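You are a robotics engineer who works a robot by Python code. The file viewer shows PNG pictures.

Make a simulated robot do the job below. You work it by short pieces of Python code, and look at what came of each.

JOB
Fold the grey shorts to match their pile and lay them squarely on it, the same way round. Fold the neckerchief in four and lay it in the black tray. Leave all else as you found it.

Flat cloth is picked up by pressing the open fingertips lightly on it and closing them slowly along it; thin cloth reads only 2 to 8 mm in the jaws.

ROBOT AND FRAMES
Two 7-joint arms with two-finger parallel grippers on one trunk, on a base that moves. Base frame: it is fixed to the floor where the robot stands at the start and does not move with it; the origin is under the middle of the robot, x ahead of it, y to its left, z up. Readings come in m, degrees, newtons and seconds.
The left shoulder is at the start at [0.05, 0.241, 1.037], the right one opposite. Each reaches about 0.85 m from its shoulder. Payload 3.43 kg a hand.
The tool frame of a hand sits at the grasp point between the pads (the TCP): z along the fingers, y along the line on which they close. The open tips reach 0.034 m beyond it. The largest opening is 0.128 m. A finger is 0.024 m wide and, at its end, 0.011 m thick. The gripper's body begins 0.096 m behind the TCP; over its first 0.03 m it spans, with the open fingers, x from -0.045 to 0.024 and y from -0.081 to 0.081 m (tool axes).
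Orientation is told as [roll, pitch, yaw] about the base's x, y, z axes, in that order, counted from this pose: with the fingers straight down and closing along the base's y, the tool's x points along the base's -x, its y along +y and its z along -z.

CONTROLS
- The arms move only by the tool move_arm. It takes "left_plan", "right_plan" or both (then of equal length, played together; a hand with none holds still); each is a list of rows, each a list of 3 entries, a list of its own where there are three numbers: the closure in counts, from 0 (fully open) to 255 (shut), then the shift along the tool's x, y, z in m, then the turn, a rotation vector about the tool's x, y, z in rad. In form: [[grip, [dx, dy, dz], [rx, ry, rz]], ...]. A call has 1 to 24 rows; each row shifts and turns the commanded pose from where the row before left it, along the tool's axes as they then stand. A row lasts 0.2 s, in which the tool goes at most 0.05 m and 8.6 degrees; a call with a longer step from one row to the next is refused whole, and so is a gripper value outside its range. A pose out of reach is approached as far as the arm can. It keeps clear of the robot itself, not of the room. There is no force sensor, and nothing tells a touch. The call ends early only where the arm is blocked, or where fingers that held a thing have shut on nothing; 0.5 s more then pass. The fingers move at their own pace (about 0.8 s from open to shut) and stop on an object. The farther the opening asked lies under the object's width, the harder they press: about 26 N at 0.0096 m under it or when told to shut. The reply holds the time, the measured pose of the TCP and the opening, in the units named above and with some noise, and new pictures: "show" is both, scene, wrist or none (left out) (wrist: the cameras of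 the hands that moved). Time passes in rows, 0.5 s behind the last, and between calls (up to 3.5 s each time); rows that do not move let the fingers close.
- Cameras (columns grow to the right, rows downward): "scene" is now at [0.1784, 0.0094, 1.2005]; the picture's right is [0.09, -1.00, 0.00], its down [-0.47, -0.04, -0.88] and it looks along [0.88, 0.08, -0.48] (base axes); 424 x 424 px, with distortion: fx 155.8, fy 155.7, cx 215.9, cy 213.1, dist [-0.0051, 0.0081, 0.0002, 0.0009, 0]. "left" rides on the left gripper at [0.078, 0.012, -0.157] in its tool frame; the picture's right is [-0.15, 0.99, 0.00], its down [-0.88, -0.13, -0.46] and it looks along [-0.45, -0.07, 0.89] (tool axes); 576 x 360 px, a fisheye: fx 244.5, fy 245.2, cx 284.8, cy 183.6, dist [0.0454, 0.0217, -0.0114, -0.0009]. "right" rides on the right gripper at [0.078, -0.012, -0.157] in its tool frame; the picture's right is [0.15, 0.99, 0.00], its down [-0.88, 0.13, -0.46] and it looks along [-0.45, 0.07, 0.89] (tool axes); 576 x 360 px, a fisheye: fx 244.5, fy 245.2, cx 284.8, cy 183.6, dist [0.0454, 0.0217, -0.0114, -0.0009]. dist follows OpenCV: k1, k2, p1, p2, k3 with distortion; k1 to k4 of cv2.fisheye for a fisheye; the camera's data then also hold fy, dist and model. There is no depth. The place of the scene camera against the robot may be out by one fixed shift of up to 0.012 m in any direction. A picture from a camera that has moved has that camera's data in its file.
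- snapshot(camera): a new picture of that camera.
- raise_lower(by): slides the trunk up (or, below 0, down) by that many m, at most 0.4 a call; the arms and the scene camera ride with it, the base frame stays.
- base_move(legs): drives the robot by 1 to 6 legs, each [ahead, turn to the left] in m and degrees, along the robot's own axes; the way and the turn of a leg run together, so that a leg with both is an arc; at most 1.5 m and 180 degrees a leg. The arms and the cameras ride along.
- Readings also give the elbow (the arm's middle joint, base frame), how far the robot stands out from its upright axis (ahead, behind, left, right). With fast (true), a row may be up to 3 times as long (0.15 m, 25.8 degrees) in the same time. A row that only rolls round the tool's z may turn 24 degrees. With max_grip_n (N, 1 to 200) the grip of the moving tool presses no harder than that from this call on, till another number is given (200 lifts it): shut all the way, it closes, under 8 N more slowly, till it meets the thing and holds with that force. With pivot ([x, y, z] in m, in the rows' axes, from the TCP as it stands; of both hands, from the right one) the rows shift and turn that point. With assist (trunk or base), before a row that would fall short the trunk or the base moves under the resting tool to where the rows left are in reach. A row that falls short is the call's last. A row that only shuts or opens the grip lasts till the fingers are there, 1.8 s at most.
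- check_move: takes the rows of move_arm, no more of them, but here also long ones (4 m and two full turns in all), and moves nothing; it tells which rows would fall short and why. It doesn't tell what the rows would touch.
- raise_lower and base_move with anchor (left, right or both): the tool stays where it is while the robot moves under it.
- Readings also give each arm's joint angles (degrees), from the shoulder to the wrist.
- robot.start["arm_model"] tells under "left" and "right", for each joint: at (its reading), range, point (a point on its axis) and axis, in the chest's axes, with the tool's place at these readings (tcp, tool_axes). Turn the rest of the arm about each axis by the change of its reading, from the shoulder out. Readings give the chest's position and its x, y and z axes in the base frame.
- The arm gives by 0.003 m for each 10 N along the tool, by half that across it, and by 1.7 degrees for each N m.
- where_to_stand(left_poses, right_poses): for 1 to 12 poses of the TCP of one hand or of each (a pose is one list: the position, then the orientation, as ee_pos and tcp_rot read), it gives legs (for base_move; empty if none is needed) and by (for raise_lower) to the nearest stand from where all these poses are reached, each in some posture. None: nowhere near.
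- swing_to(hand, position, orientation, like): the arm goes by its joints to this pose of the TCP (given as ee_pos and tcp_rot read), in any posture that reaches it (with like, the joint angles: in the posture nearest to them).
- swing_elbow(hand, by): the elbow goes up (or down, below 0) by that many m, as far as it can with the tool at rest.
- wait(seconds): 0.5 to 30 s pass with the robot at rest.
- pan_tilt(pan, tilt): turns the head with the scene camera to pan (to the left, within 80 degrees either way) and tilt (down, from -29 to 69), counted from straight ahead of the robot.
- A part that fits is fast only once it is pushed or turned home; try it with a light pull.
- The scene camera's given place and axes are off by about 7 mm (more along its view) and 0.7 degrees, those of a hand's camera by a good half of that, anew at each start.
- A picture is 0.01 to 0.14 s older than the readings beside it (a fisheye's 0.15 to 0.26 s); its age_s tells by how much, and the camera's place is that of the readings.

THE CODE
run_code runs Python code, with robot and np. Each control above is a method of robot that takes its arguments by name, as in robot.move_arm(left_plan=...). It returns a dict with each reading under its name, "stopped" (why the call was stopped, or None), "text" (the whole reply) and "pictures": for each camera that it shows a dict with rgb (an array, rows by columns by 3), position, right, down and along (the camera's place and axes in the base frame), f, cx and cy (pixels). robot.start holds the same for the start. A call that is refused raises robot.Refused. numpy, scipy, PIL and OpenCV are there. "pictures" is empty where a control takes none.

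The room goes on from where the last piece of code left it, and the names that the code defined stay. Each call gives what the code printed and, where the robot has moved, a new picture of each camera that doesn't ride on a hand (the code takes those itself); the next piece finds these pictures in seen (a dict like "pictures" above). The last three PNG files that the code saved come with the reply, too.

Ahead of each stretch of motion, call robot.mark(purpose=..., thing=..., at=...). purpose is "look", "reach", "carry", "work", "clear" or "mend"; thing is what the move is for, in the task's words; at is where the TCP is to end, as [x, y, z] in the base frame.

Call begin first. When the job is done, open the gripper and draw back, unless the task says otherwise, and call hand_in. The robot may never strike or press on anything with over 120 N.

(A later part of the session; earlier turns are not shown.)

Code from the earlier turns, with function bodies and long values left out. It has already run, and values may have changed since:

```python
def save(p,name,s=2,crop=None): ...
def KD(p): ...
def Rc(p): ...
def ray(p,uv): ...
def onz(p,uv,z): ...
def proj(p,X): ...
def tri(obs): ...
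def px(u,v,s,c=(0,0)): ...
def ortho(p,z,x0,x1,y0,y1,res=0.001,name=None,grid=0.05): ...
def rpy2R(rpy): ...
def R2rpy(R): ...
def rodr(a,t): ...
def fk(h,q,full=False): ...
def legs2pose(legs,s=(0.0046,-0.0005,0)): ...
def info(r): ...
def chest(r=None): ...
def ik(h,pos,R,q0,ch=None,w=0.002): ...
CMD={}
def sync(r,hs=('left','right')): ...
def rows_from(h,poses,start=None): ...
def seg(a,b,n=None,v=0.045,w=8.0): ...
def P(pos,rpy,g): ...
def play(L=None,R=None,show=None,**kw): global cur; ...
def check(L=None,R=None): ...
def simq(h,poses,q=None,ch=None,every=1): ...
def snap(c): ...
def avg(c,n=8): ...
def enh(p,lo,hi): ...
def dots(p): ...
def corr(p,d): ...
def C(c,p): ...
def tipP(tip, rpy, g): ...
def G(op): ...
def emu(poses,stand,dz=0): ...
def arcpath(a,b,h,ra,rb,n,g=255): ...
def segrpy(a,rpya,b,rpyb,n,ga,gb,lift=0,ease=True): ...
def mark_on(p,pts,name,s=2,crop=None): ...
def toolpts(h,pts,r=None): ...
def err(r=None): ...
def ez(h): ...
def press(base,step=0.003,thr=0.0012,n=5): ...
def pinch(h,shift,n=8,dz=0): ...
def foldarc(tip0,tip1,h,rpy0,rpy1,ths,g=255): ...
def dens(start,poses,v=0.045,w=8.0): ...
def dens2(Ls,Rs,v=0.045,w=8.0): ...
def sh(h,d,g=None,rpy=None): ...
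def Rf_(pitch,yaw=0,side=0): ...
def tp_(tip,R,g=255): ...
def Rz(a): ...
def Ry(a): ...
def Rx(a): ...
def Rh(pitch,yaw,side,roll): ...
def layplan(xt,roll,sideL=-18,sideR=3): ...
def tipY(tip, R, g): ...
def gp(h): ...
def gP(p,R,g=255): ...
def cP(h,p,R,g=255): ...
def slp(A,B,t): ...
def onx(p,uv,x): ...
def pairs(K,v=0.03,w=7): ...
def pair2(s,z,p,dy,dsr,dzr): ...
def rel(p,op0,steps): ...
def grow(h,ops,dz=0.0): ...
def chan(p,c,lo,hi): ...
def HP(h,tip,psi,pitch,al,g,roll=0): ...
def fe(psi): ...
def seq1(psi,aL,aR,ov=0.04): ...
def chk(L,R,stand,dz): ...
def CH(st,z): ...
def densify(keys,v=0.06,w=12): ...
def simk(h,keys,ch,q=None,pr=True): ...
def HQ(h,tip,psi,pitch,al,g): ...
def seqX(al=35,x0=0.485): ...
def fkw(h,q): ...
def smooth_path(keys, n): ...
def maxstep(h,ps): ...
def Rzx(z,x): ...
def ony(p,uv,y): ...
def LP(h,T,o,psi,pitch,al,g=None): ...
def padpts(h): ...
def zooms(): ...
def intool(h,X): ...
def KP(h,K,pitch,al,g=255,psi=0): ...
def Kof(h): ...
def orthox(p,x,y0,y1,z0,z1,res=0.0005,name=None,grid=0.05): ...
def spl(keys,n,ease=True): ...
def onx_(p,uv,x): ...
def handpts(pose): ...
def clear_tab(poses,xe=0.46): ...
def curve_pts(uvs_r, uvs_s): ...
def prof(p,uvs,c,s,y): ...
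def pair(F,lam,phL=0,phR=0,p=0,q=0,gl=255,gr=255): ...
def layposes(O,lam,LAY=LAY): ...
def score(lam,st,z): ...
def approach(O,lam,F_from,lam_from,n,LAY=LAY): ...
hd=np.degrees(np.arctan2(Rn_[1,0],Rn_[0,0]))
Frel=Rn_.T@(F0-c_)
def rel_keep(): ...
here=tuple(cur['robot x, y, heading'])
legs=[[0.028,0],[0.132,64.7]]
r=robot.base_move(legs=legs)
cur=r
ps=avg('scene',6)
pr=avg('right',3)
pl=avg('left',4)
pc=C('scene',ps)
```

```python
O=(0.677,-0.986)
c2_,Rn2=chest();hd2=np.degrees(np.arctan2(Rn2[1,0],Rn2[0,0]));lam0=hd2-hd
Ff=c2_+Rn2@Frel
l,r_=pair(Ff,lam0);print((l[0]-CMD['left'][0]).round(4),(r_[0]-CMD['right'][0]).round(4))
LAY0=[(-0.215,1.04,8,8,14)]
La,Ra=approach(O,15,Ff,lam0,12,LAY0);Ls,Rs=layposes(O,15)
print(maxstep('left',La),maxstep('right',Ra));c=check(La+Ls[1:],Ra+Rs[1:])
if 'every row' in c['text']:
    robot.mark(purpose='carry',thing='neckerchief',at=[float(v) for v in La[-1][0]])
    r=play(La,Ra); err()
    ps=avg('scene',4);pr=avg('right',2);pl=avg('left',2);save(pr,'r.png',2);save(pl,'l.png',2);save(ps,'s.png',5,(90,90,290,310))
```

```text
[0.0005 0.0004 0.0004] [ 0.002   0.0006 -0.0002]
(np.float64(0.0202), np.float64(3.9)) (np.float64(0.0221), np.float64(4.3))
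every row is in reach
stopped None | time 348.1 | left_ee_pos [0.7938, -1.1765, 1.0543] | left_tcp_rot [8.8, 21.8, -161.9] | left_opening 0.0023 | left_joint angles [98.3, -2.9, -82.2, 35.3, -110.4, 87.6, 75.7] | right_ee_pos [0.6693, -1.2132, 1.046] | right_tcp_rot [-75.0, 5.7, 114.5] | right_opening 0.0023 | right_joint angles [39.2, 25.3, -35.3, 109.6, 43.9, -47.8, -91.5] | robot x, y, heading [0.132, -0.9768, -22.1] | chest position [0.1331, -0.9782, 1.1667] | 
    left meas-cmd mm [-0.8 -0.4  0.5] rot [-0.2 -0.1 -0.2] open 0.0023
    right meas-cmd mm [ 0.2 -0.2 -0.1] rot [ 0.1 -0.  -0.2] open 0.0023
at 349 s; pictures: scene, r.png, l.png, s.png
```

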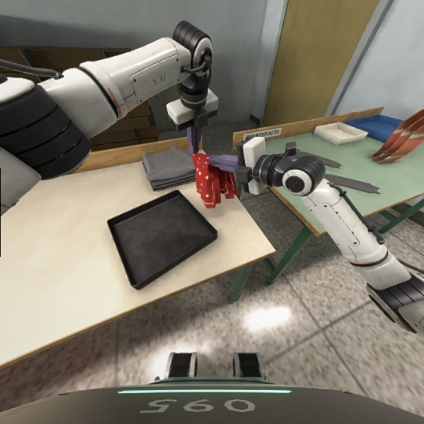

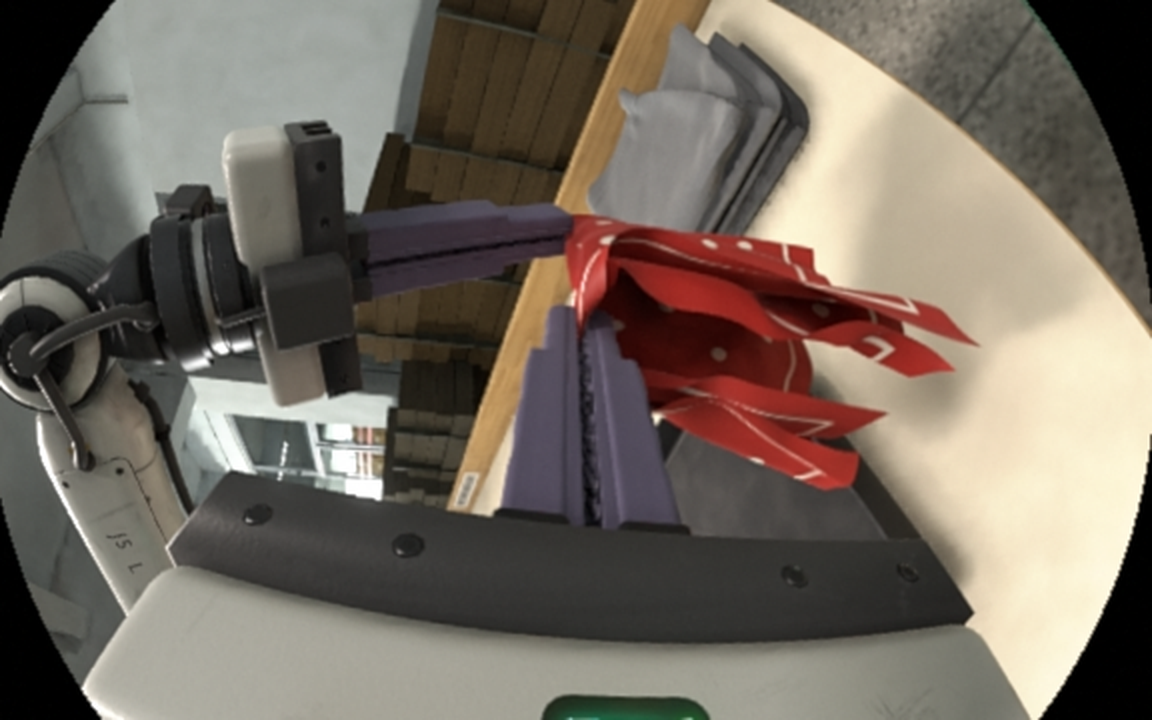

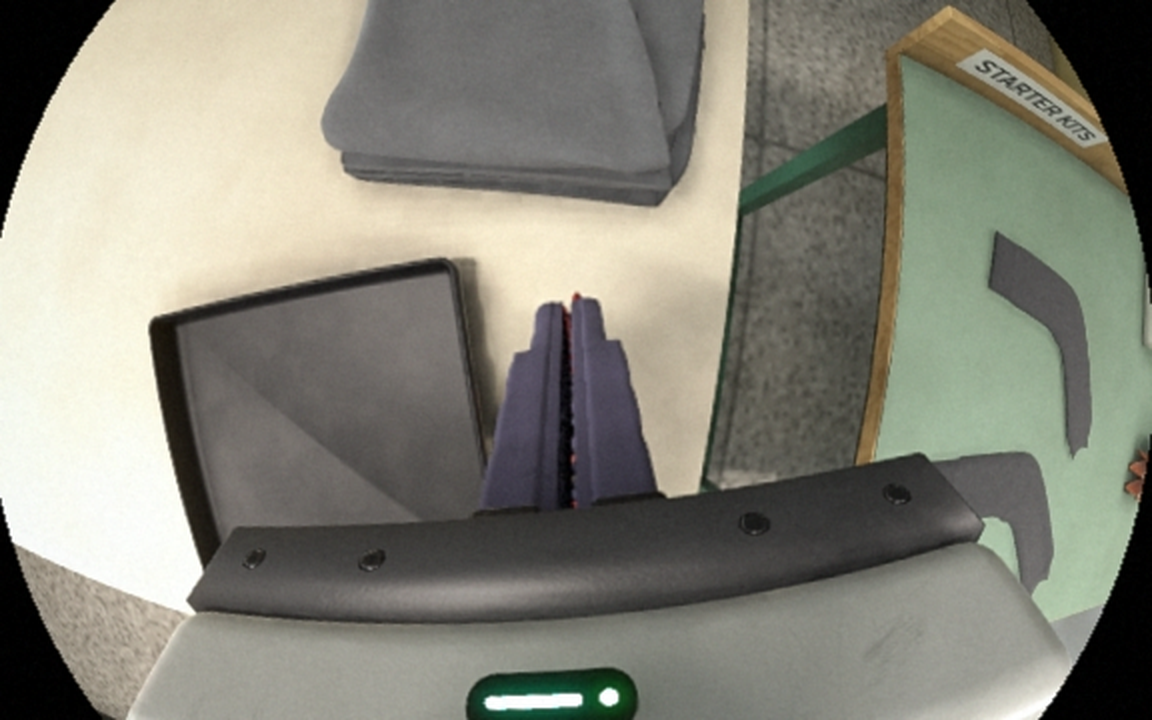

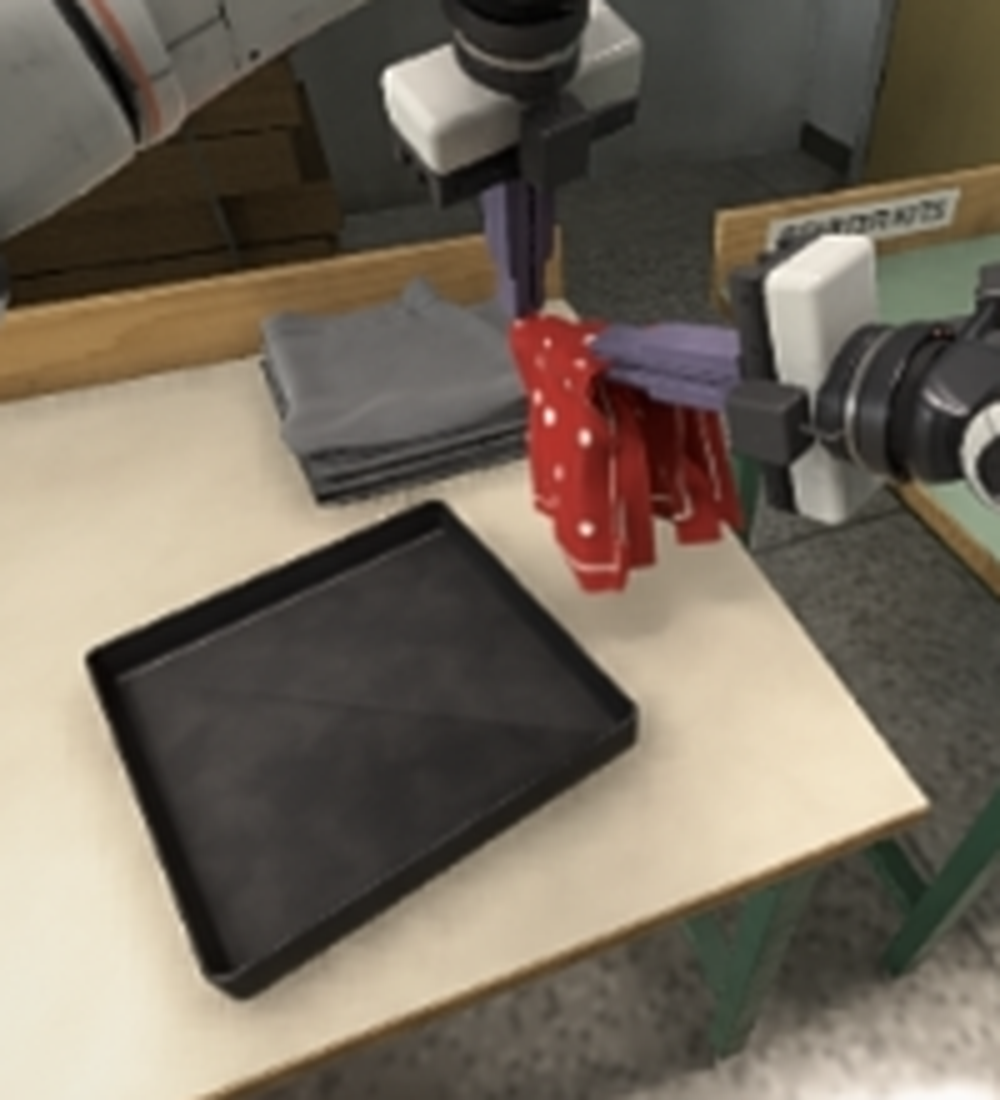

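```python
pc=C('scene',ps);c4=(90,90);f15,e15=fe(15)
def tf(X): X=np.array(X);return np.round([(X[:2]-O)@f15[:2],(X[:2]-O)@e15[:2],X[2]],3)
for nm,a_,b_ in [('A',(850,485),(624,588)),('A2',(825,489),(585,590)),('C',(888,413),(655,562)),('D',(957,369),(720,540)),('B',(980,345),(742,528))]:
    X,res=tri([(pr,px(*a_,2)),(pc,px(*b_,5,c4))]);print(nm,tf(X),res)
print([tf(v) for v in onz(pl,[px(149,319,2),px(456,257,2)],0.838)],[tf(v) for v in onz(pc,[px(*a_,5,c4) for a_ in [(84,655),(438,497),(638,710),(205,975)]],0.838)])
print(tri([(pl,px(456,257,2)),(pc,px(438,497,5,c4))]),tri([(pl,px(445,274,2)),(pc,px(445,527,5,c4))]))
```

```text
A [-0.093 -0.181  0.894] [0.0065, 0.0065]
A2 [-0.077 -0.161  0.888] [0.0094, 0.0094]
C [-0.08  -0.22   0.886] [0.0067, 0.0067]
D [-0.102 -0.263  0.901] [0.0068, 0.0068]
B [-0.108 -0.278  0.908] [0.0067, 0.0067]
[array([0.145, 0.153, 0.838]), array([ 0.144, -0.151,  0.838])] [array([0.15 , 0.15 , 0.838]), array([ 0.152, -0.149,  0.838]), array([-0.143, -0.15 ,  0.838]), array([-0.137,  0.15 ,  0.838])]
(array([ 0.8549, -1.0923,  0.8428]), [0.0028, 0.0028]) (array([ 0.8415, -1.0862,  0.8206]), [0.0022, 0.0022])
at 349 s; pictures: none, as the robot has not moved
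```

```python
from scipy.interpolate import PchipInterpolator
def laypose(v,gl=255,gr=255):
    s,z,a_,b_,p,dzr,dsr=v
    l,r_=pair(np.array([O[0],O[1],z])+s*e15+0.012*f15,15,a_,b_,p,0,gl,gr)
    sh_=0.113-np.sqrt(0.113**2-dzr**2-dsr**2)
    r_[0]=r_[0]+np.array([0,0,dzr])+dsr*e15+sh_*f15
    return l,r_
def laypath(keys,n):
    K=np.array(keys,float);d=np.r_[0,np.cumsum(np.linalg.norm(np.diff(K[:,:2],axis=0),axis=1))];d/=d[-1]
    f=PchipInterpolator(d,K);t=np.arange(1,n+1)/n;t=0.55*t+0.45*(0.5-0.5*np.cos(np.pi*t))
    ps_=[laypose(v) for v in f(t)];return [a_ for a_,b_ in ps_],[b_ for a_,b_ in ps_]
k1=[(-0.215,1.04,8,8,14,0,0),(-0.226,1.022,8,8,14,-0.016,0),(-0.21,1.006,10,10,15,-0.024,0),(-0.15,1.0,14,14,17,-0.026,0),(-0.09,0.992,20,20,19,-0.024,-0.004),(-0.035,0.974,28,30,22,-0.018,-0.010)]
L,R=laypath(k1,16)
print(maxstep('left',L),maxstep('right',R));c=check(L,R)
if 'every row' in c['text']:
    robot.mark(purpose='carry',thing='neckerchief',at=[float(v) for v in L[-1][0]])
    r=play(L,R); err()
    ps=avg('scene',4);pr=avg('right',2);pl=avg('left',2);save(pr,'r.png',2);save(pl,'l.png',2);save(ps,'s.png',6,(95,130,265,300))
```

```text
(np.float64(0.0183), np.float64(1.8)) (np.float64(0.018), np.float64(2.3))
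every row is in reach
stopped None | time 353.0 | left_ee_pos [0.7457, -0.9975, 0.9874] | left_tcp_rot [29.6, 19.2, -154.4] | left_opening 0.0023 | left_joint angles [82.6, 52.0, -78.0, 107.5, -116.6, 71.7, 99.9] | right_ee_pos [0.6282, -1.0471, 0.9661] | right_tcp_rot [-61.4, 23.9, 124.9] | right_opening 0.0023 | right_joint angles [34.9, 8.0, -54.3, 113.3, 12.9, -63.9, -92.3] | robot x, y, heading [0.132, -0.9768, -22.1] | chest position [0.1331, -0.9779, 1.1668] | 
    left meas-cmd mm [-1.1  0.3  0.8] rot [ 0.1  0.2 -0.1] open 0.0023
    right meas-cmd mm [0.  0.6 0. ] rot [ 0.   0.2 -0.3] open 0.0023
at 355 s; pictures: scene, r.png, l.png, s.png
```

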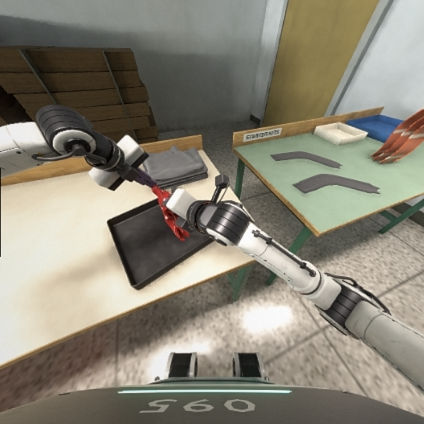

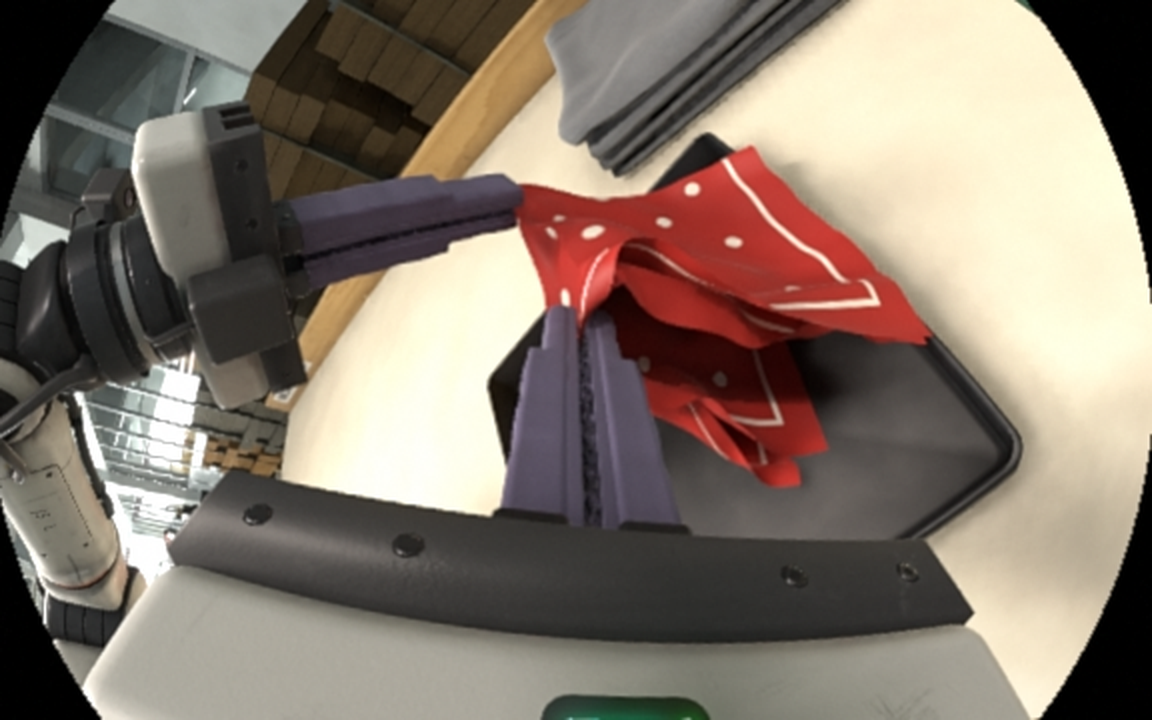

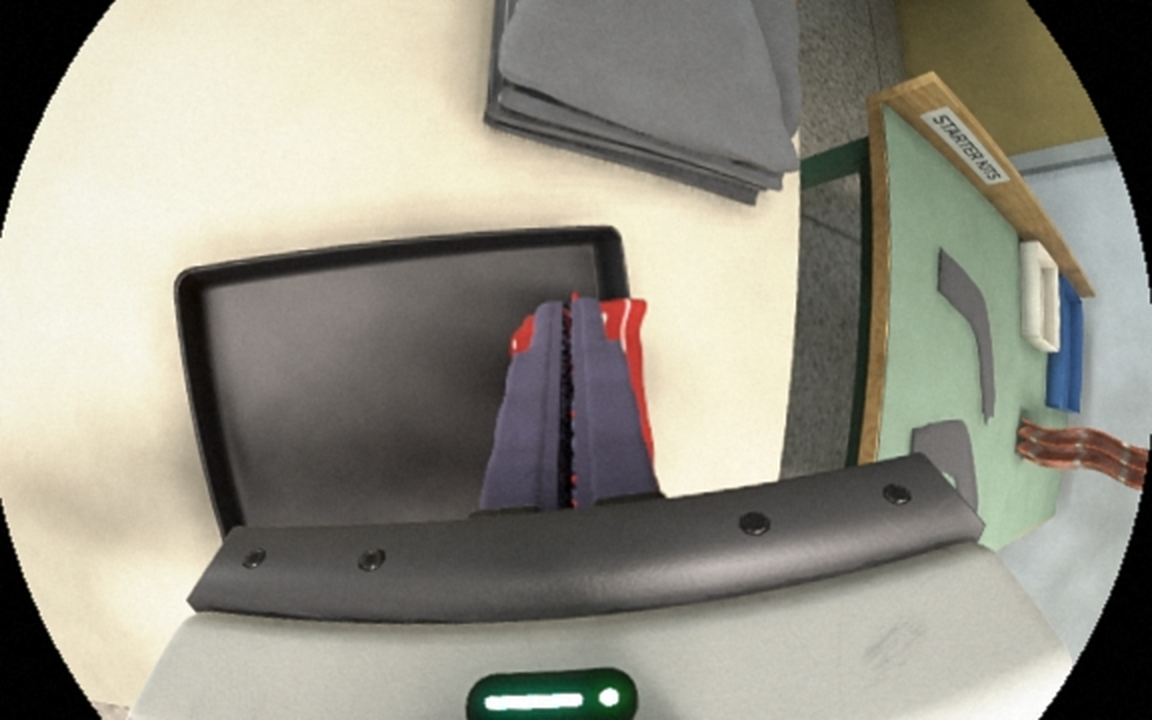

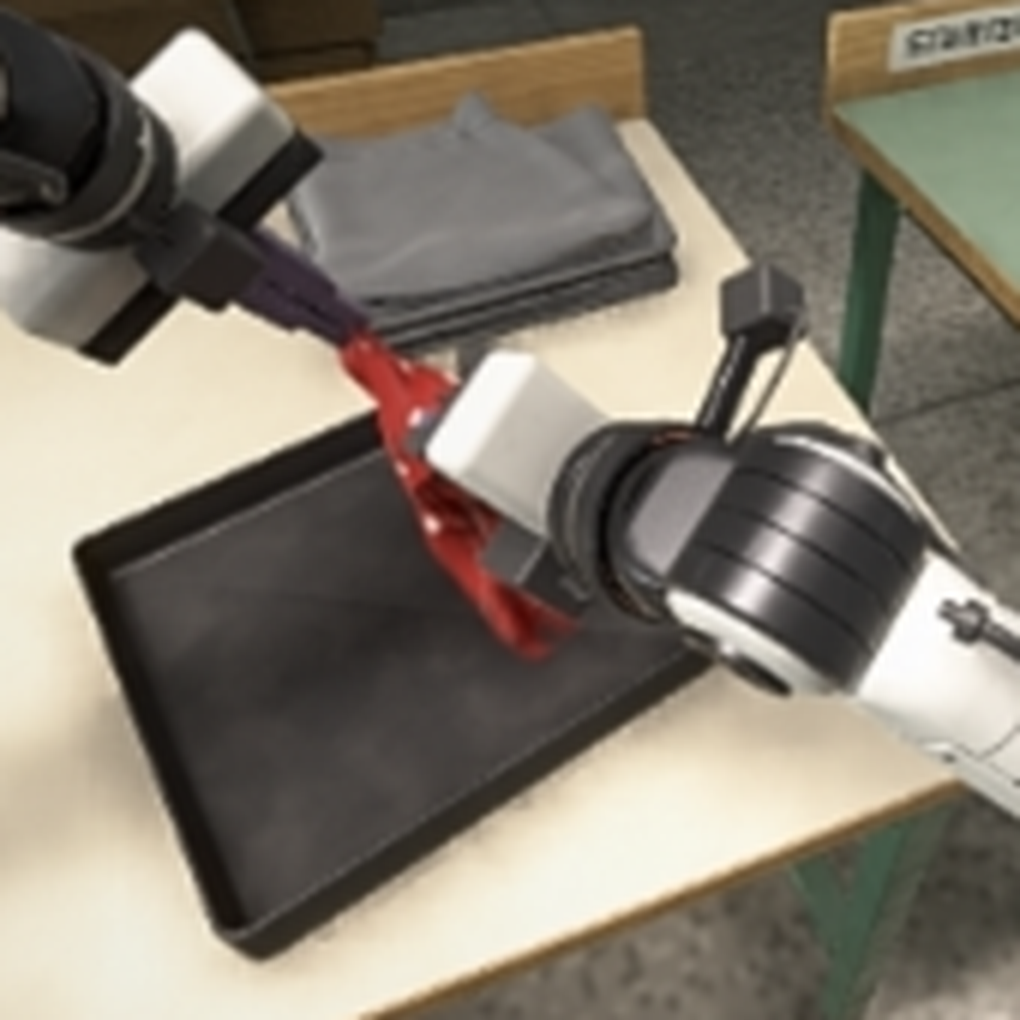

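```python
import inspect
print(CMD)
ps=snap('scene');pl=snap('left');pr=snap('right')
save(ps,'s.png',3);save(pl,'l.png',2);save(pr,'r.png',2)
```

```text
{'left': [array([ 0.74680964, -0.99775088,  0.98662725]), array([[ 0.85007306,  0.22852365,  0.47450261],
       [ 0.40984746, -0.85286188, -0.32349911],
       [ 0.33075799,  0.46947156, -0.81865475]]), 255], 'right': [array([ 0.62819795, -1.04766495,  0.96608859]), array([[ 0.52576505, -0.183955  ,  0.83050086],
       [-0.74697174, -0.56692868,  0.34731122],
       [ 0.40694512, -0.80296477, -0.43548047]]), 255]}
at 355 s; pictures: s.png, l.png, r.png
```

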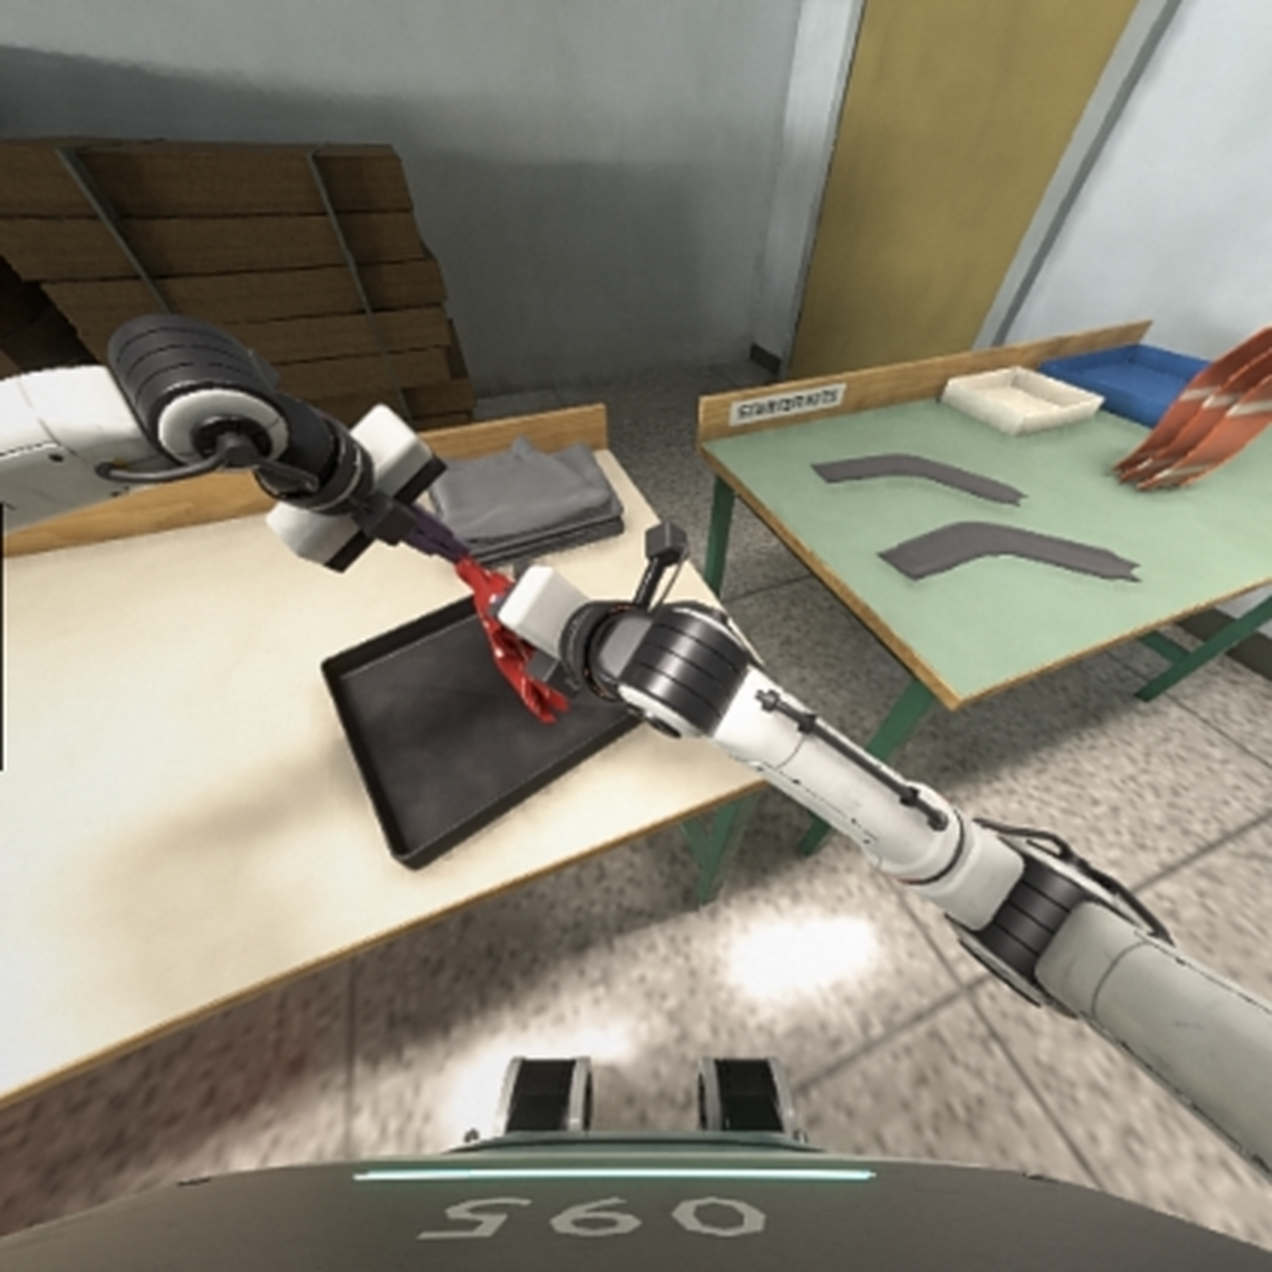

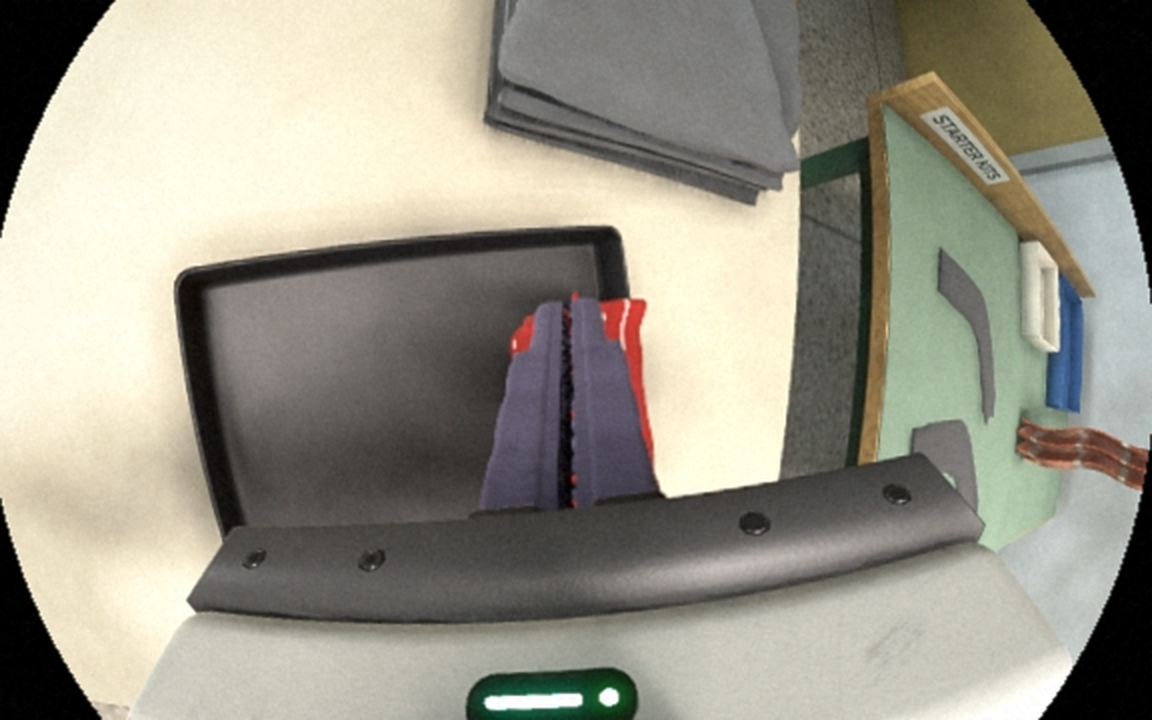

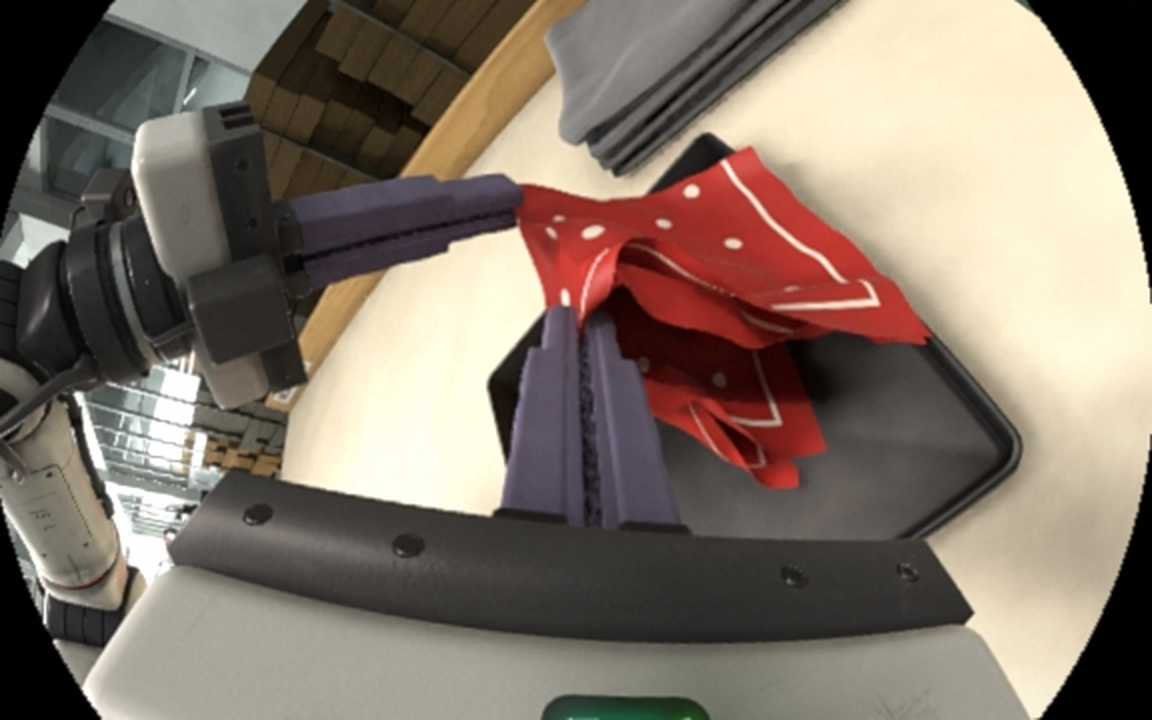

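```python
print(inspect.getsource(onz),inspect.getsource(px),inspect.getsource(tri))
for uv in [(825,450),(795,485),(785,345),(815,400)]:
    for z in (0.807,0.82): print(uv,tf(onz(pr,px(*uv,2),z)))
for uv in [(925,340),(752,148)]:
    for z in (0.842,0.86): print(uv,tf(onz(pr,px(*uv,2),z)))
ps=avg('scene',6)
save(ps,'s.png',8,(120,160,230,270))
pr=avg('right',4);save(pr,'r.png',4,(240,50,530,290))
print(tf(tipP('left')) if False else '')
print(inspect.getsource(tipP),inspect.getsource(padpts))
for h in ('left','right'): print(h,tf(CMD[h][0]),tf(CMD[h][0]+CMD[h][1][:,2]*0.034))
```

```text
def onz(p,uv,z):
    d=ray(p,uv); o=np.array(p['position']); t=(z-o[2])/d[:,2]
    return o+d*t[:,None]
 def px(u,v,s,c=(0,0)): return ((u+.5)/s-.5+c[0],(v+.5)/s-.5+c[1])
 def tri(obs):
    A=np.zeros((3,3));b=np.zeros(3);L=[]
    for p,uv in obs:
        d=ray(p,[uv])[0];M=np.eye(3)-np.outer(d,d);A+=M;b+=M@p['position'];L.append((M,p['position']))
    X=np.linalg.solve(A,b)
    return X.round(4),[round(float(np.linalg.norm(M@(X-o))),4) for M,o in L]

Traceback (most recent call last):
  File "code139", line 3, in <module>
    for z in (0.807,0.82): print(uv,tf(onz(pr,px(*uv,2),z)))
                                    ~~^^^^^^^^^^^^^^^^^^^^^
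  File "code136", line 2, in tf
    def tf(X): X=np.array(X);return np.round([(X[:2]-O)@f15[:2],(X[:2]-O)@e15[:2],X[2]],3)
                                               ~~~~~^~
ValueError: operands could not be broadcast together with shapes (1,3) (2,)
at 355 s; pictures: none, as the robot has not moved
```

```python
def oz(p,u,v,z,s=2,c=(0,0)): return tf(onz(p,[px(u,v,s,c)],z)[0])
for uv in [(825,450),(795,485),(785,345),(815,400)]:
    for z in (0.807,0.82): print(uv,oz(pr,*uv,z))
for uv in [(925,340),(752,148)]:
    for z in (0.842,0.86): print(uv,oz(pr,*uv,z))
ps=avg('scene',6)
save(ps,'s.png',8,(120,160,230,270))
pr=avg('right',4);save(pr,'r.png',4,(240,50,530,290))
for h in ('left','right'): print(h,tf(CMD[h][0]),tf(CMD[h][0]+CMD[h][1][:,2]*0.034))
```

```text
(825, 450) [-0.092 -0.071  0.807]
(825, 450) [-0.096 -0.073  0.82 ]
(795, 485) [-0.098 -0.046  0.807]
(795, 485) [-0.101 -0.049  0.82 ]
(785, 345) [-0.024 -0.087  0.807]
(785, 345) [-0.031 -0.089  0.82 ]
(815, 400) [-0.064 -0.082  0.807]
(815, 400) [-0.07  -0.084  0.82 ]
(925, 340) [-0.092 -0.147  0.842]
(925, 340) [-0.098 -0.146  0.86 ]
(752, 148) [ 0.081 -0.159  0.842]
(752, 148) [ 0.061 -0.157  0.86 ]
left [ 0.064 -0.029  0.987] [ 0.077 -0.044  0.959]
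right [-0.063 -0.047  0.966] [-0.033 -0.043  0.951]
at 355 s; pictures: s.png, r.png
```

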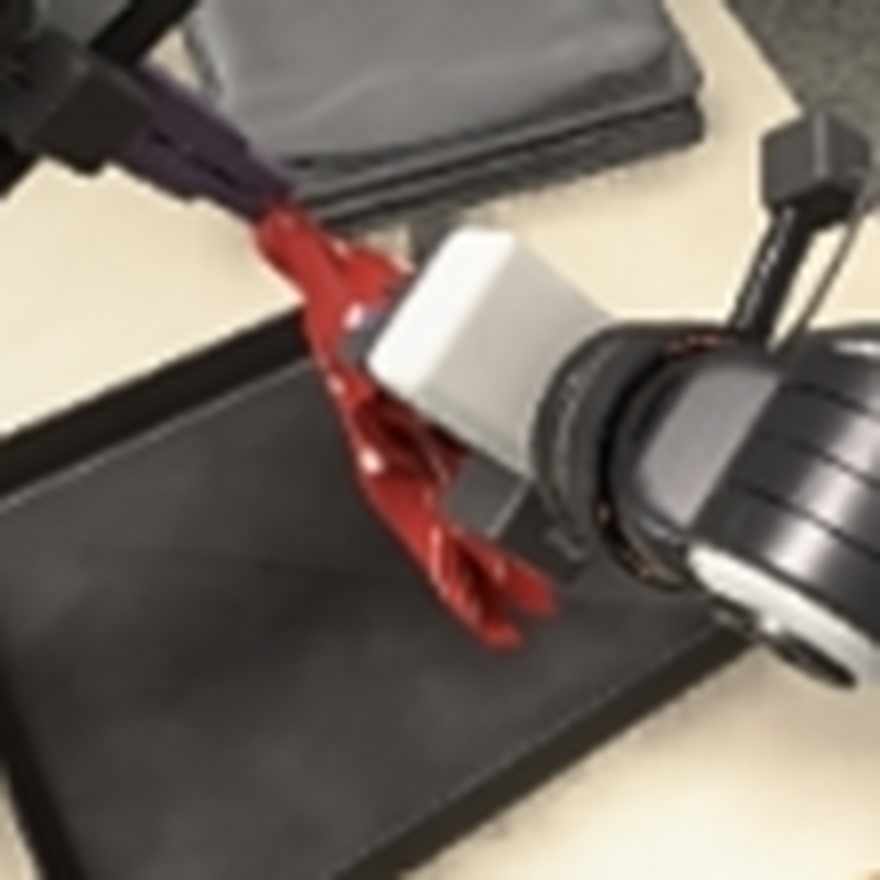

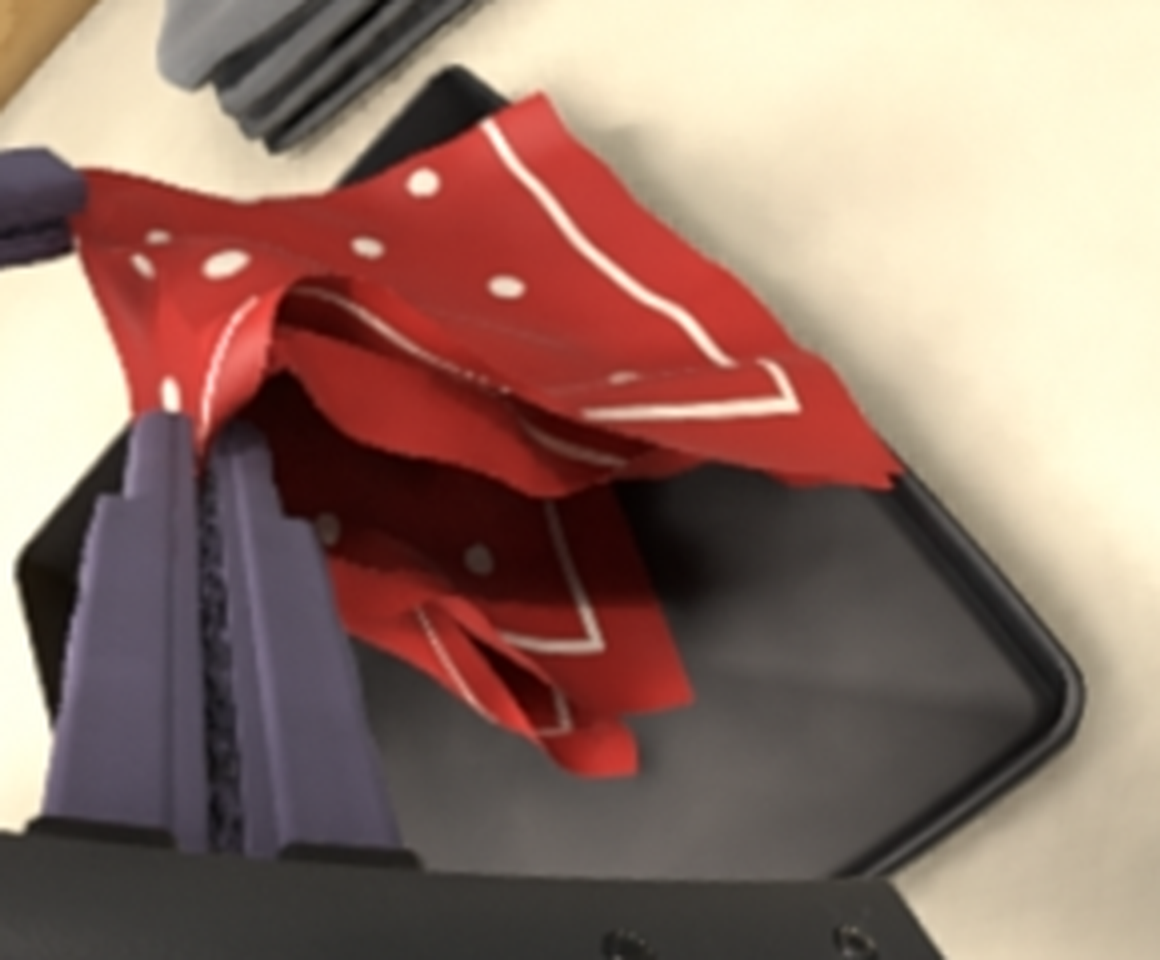

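```python
v0=(-0.035,0.974,28,30,22,-0.018,-0.010)
keys=[v0,(0.03,0.95,36,42,26,-0.014,-0.014),(0.075,0.91,43,54,29,-0.007,-0.02),(0.115,0.858,48,65,32,0.0,-0.025)]
def clear(pose):
    P=np.array([tf(x) for x in handpts(pose)])
    # dense finger samples
    p,R,g=pose;o=0.128*(1-g/255)/2
    Q=[[x,s*(o+(0.011 if zz>0.01 else 0.018)),zz] for s in(-1,1) for x in(-0.012,0.012) for zz in np.arange(-0.096,0.035,0.005)]
    Q+=[[x,y,zz] for x in(-0.045,0.024) for y in np.arange(-0.081,0.082,0.018) for zz in(-0.096,-0.126,-0.16)]
    P=np.vstack([P,[tf(p+R@np.array(q)) for q in Q]])
    m=np.maximum(abs(P[:,0]),abs(P[:,1]))
    dr=np.hypot(np.maximum(0,np.maximum(0.135-m,m-0.152)),np.maximum(0,P[:,2]-0.842))
    return round(dr.min(),3),P[dr.argmin()],round(P[:,2].min(),3)
for v in keys:
    l,r_=laypose(v)
    print(v[:2],'L tip',tf(l[0]+l[1][:,2]*0.034),clear(l),'| R',tf(r_[0]),tf(r_[0]+r_[1][:,2]*0.034),clear(r_))
L,R=laypath(keys,14);check(L,R)
print(l[1].T@np.c_[f15,e15,[0,0,1]]);print(r_[1].T@np.c_[f15,e15,[0,0,1]])
```

```text
(-0.035, 0.974) L tip [ 0.077 -0.044  0.959] (np.float64(0.125), array([ 0.088, -0.032,  0.958]), np.float64(0.95)) | R [-0.063 -0.047  0.966] [-0.033 -0.043  0.951] (np.float64(0.091), array([-0.189, -0.06 ,  0.925]), np.float64(0.925))
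(0.03, 0.95) L tip [0.077 0.019 0.936] (np.float64(0.102), array([0.088, 0.03 , 0.933]), np.float64(0.926)) | R [-0.062  0.014  0.948] [-0.033  0.018  0.93 ] (np.float64(0.085), array([-0.189, -0.017,  0.919]), np.float64(0.917))
(0.075, 0.91) L tip [0.077 0.062 0.898] (np.float64(0.069), array([0.088, 0.073, 0.893]), np.float64(0.887)) | R [-0.061  0.054  0.916] [-0.034  0.056  0.897] (np.float64(0.068), array([-0.185,  0.006,  0.902]), np.float64(0.883))
(0.115, 0.858) L tip [0.077 0.101 0.847] (np.float64(0.008), array([0.055, 0.131, 0.849]), np.float64(0.836)) | R [-0.06   0.089  0.873] [-0.033  0.091  0.851] (np.float64(0.029), array([-0.038,  0.106,  0.847]), np.float64(0.839))
every row is in reach
[[ 9.27183855e-01  2.78386951e-01  2.50660737e-01]
 [-8.64854588e-17 -6.69130606e-01  7.43144825e-01]
 [ 3.74606593e-01 -6.89031884e-01 -6.20407095e-01]]
[[ 0.59362148 -0.41850537  0.6873622 ]
 [-0.22395356 -0.90630779 -0.35840061]
 [ 0.77295429  0.05881709 -0.63172954]]
at 355 s; pictures: scene
```

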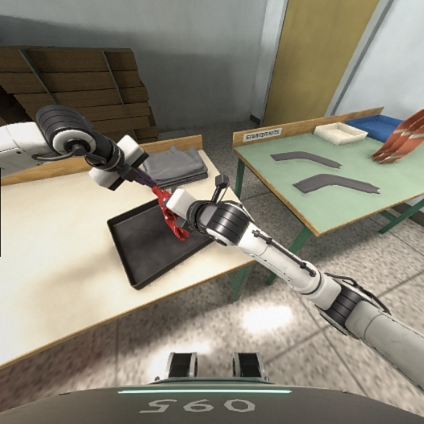

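```python
L,R=laypath(keys[:3],10)
robot.mark(purpose='carry',thing='neckerchief',at=[float(x) for x in L[-1][0]])
r=play(L,R)
v=keys[2]
ps=avg('scene',4);save(ps,'s.png',8,(90,160,230,280))
pr=avg('right',3);save(pr,'r.png',2);pl=avg('left',3);save(pl,'l.png',2)
```

```text
stopped None | time 357.4 | left_ee_pos [0.7169, -0.8882, 0.9213] | left_tcp_rot [45.1, 15.7, -149.5] | left_opening 0.0023 | left_joint angles [64.1, 81.6, -79.3, 121.3, -124.3, 35.6, 100.0] | right_ee_pos [0.6042, -0.95, 0.9164] | right_tcp_rot [-41.8, 39.0, 146.0] | right_opening 0.0023 | right_joint angles [41.3, -3.3, -71.2, 103.8, 6.0, -73.6, -99.3] | robot x, y, heading [0.132, -0.9768, -22.1] | chest position [0.1331, -0.9782, 1.1668] |
at 360 s; pictures: scene, s.png, r.png, l.png
```

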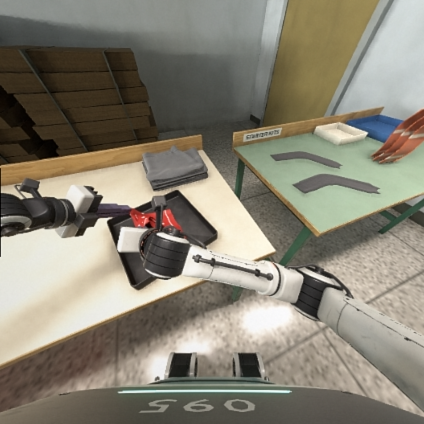

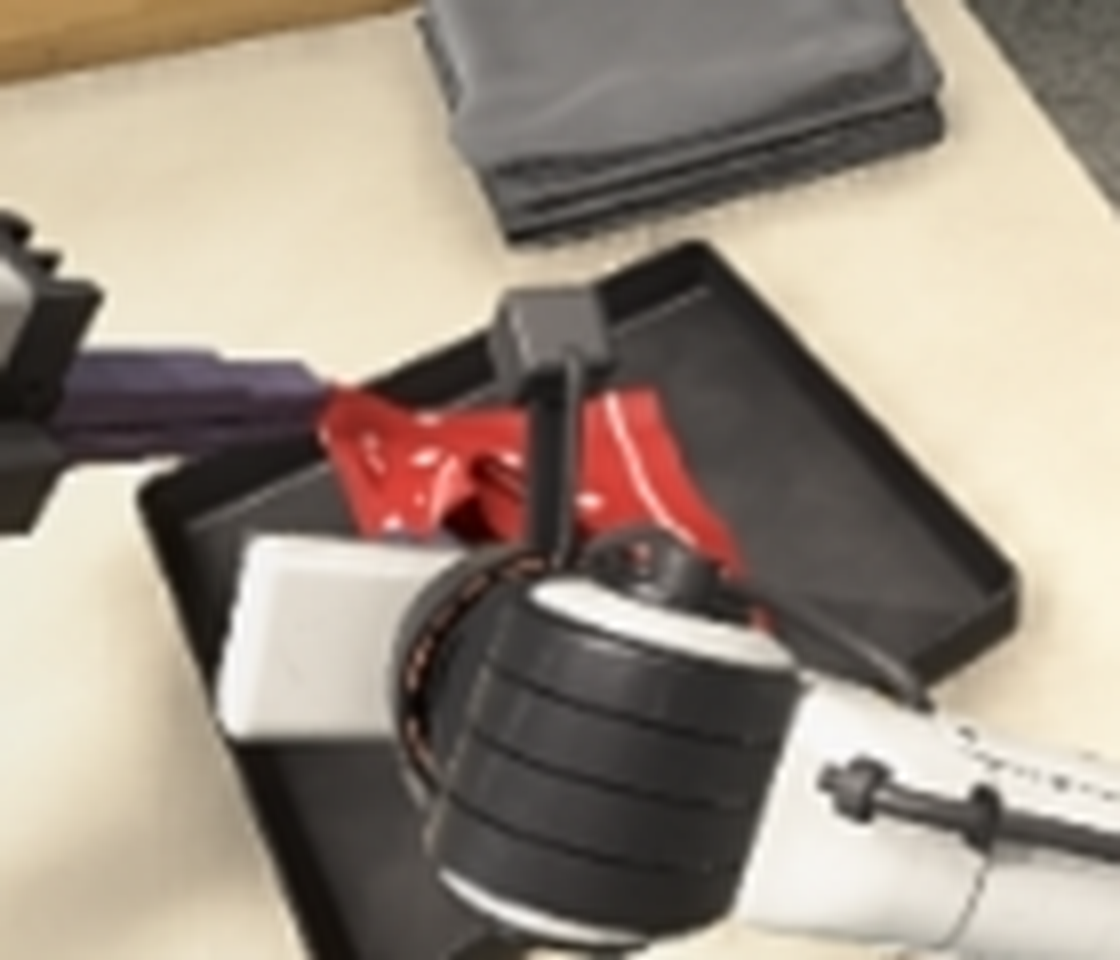

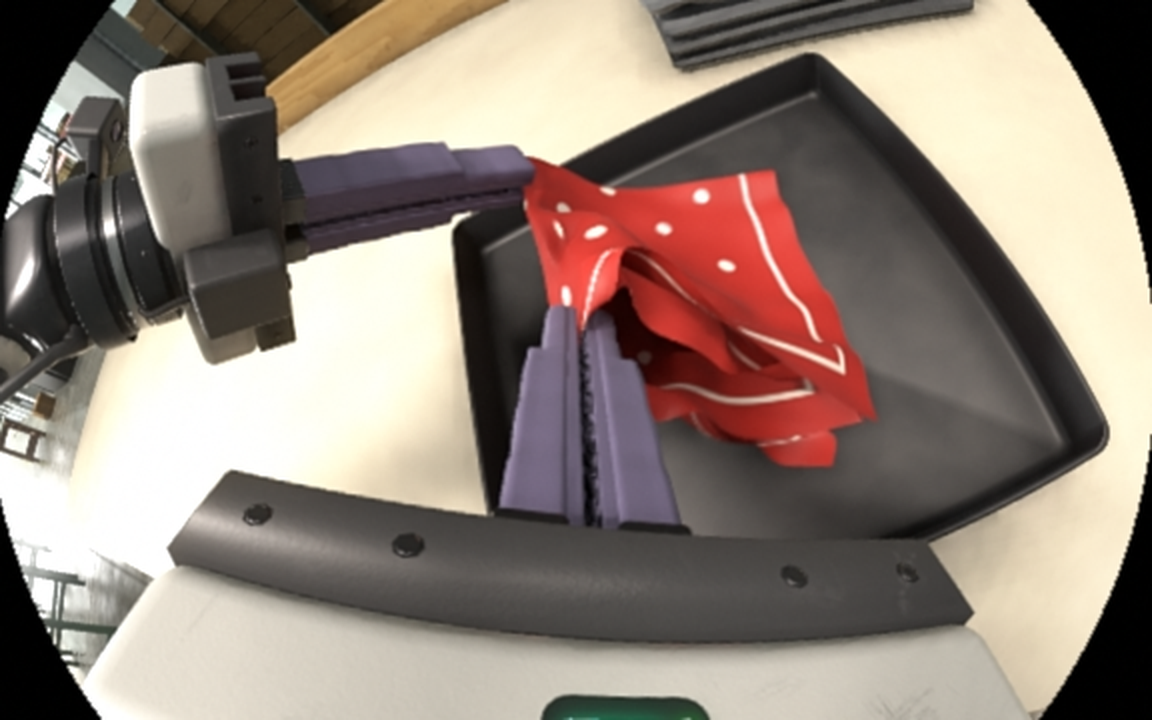

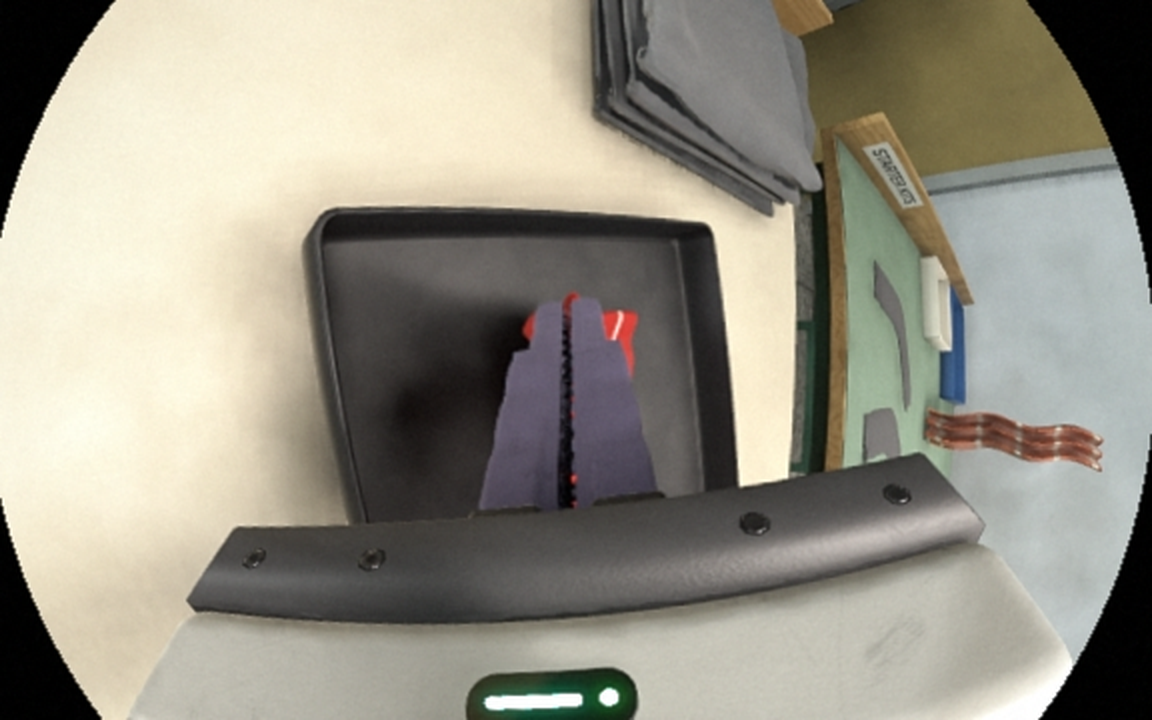

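```python
for uv in [(875,420),(833,463),(775,172),(835,435),(690,417)]:
    print(uv,oz(pr,*uv,0.807),oz(pr,*uv,0.82))
print(tri([(pr,px(775,172,2)),(ps,px(657,388,8,(90,160))),(pl,px(637,312,2))]))
X,_=tri([(pr,px(775,172,2)),(ps,px(657,388,8,(90,160))),(pl,px(637,312,2))]);print(tf(X))
save(pr,'r.png',5,(240,50,470,260))
# tray floor corners
for uv in [(820,95),(1062,450),(483,252)]: print('floor corner',oz(pr,*uv,0.805))
for uv in [(812,54),(1106,440),(455,228)]: print('rim corner',oz(pr,*uv,0.84))
```

```text
(875, 420) [-0.098 -0.059  0.807] [-0.1   -0.056  0.82 ]
(833, 463) [-0.11  -0.03   0.807] [-0.111 -0.029  0.82 ]
(775, 172) [ 0.075 -0.081  0.807] [ 0.063 -0.076  0.82 ]
(835, 435) [-0.097 -0.037  0.807] [-0.099 -0.035  0.82 ]
(690, 417) [-0.059  0.031  0.807] [-0.063  0.03   0.82 ]
(array([ 0.7745, -1.0403,  0.8119]), [0.0078, 0.0091, 0.0028])
[ 0.08  -0.078  0.812]
floor corner [ 0.129 -0.147  0.805]
floor corner [-0.152 -0.146  0.805]
floor corner [0.131 0.141 0.805]
rim corner [ 0.134 -0.146  0.84 ]
rim corner [-0.157 -0.15   0.84 ]
rim corner [0.132 0.143 0.84 ]
at 360 s; pictures: r.png
```

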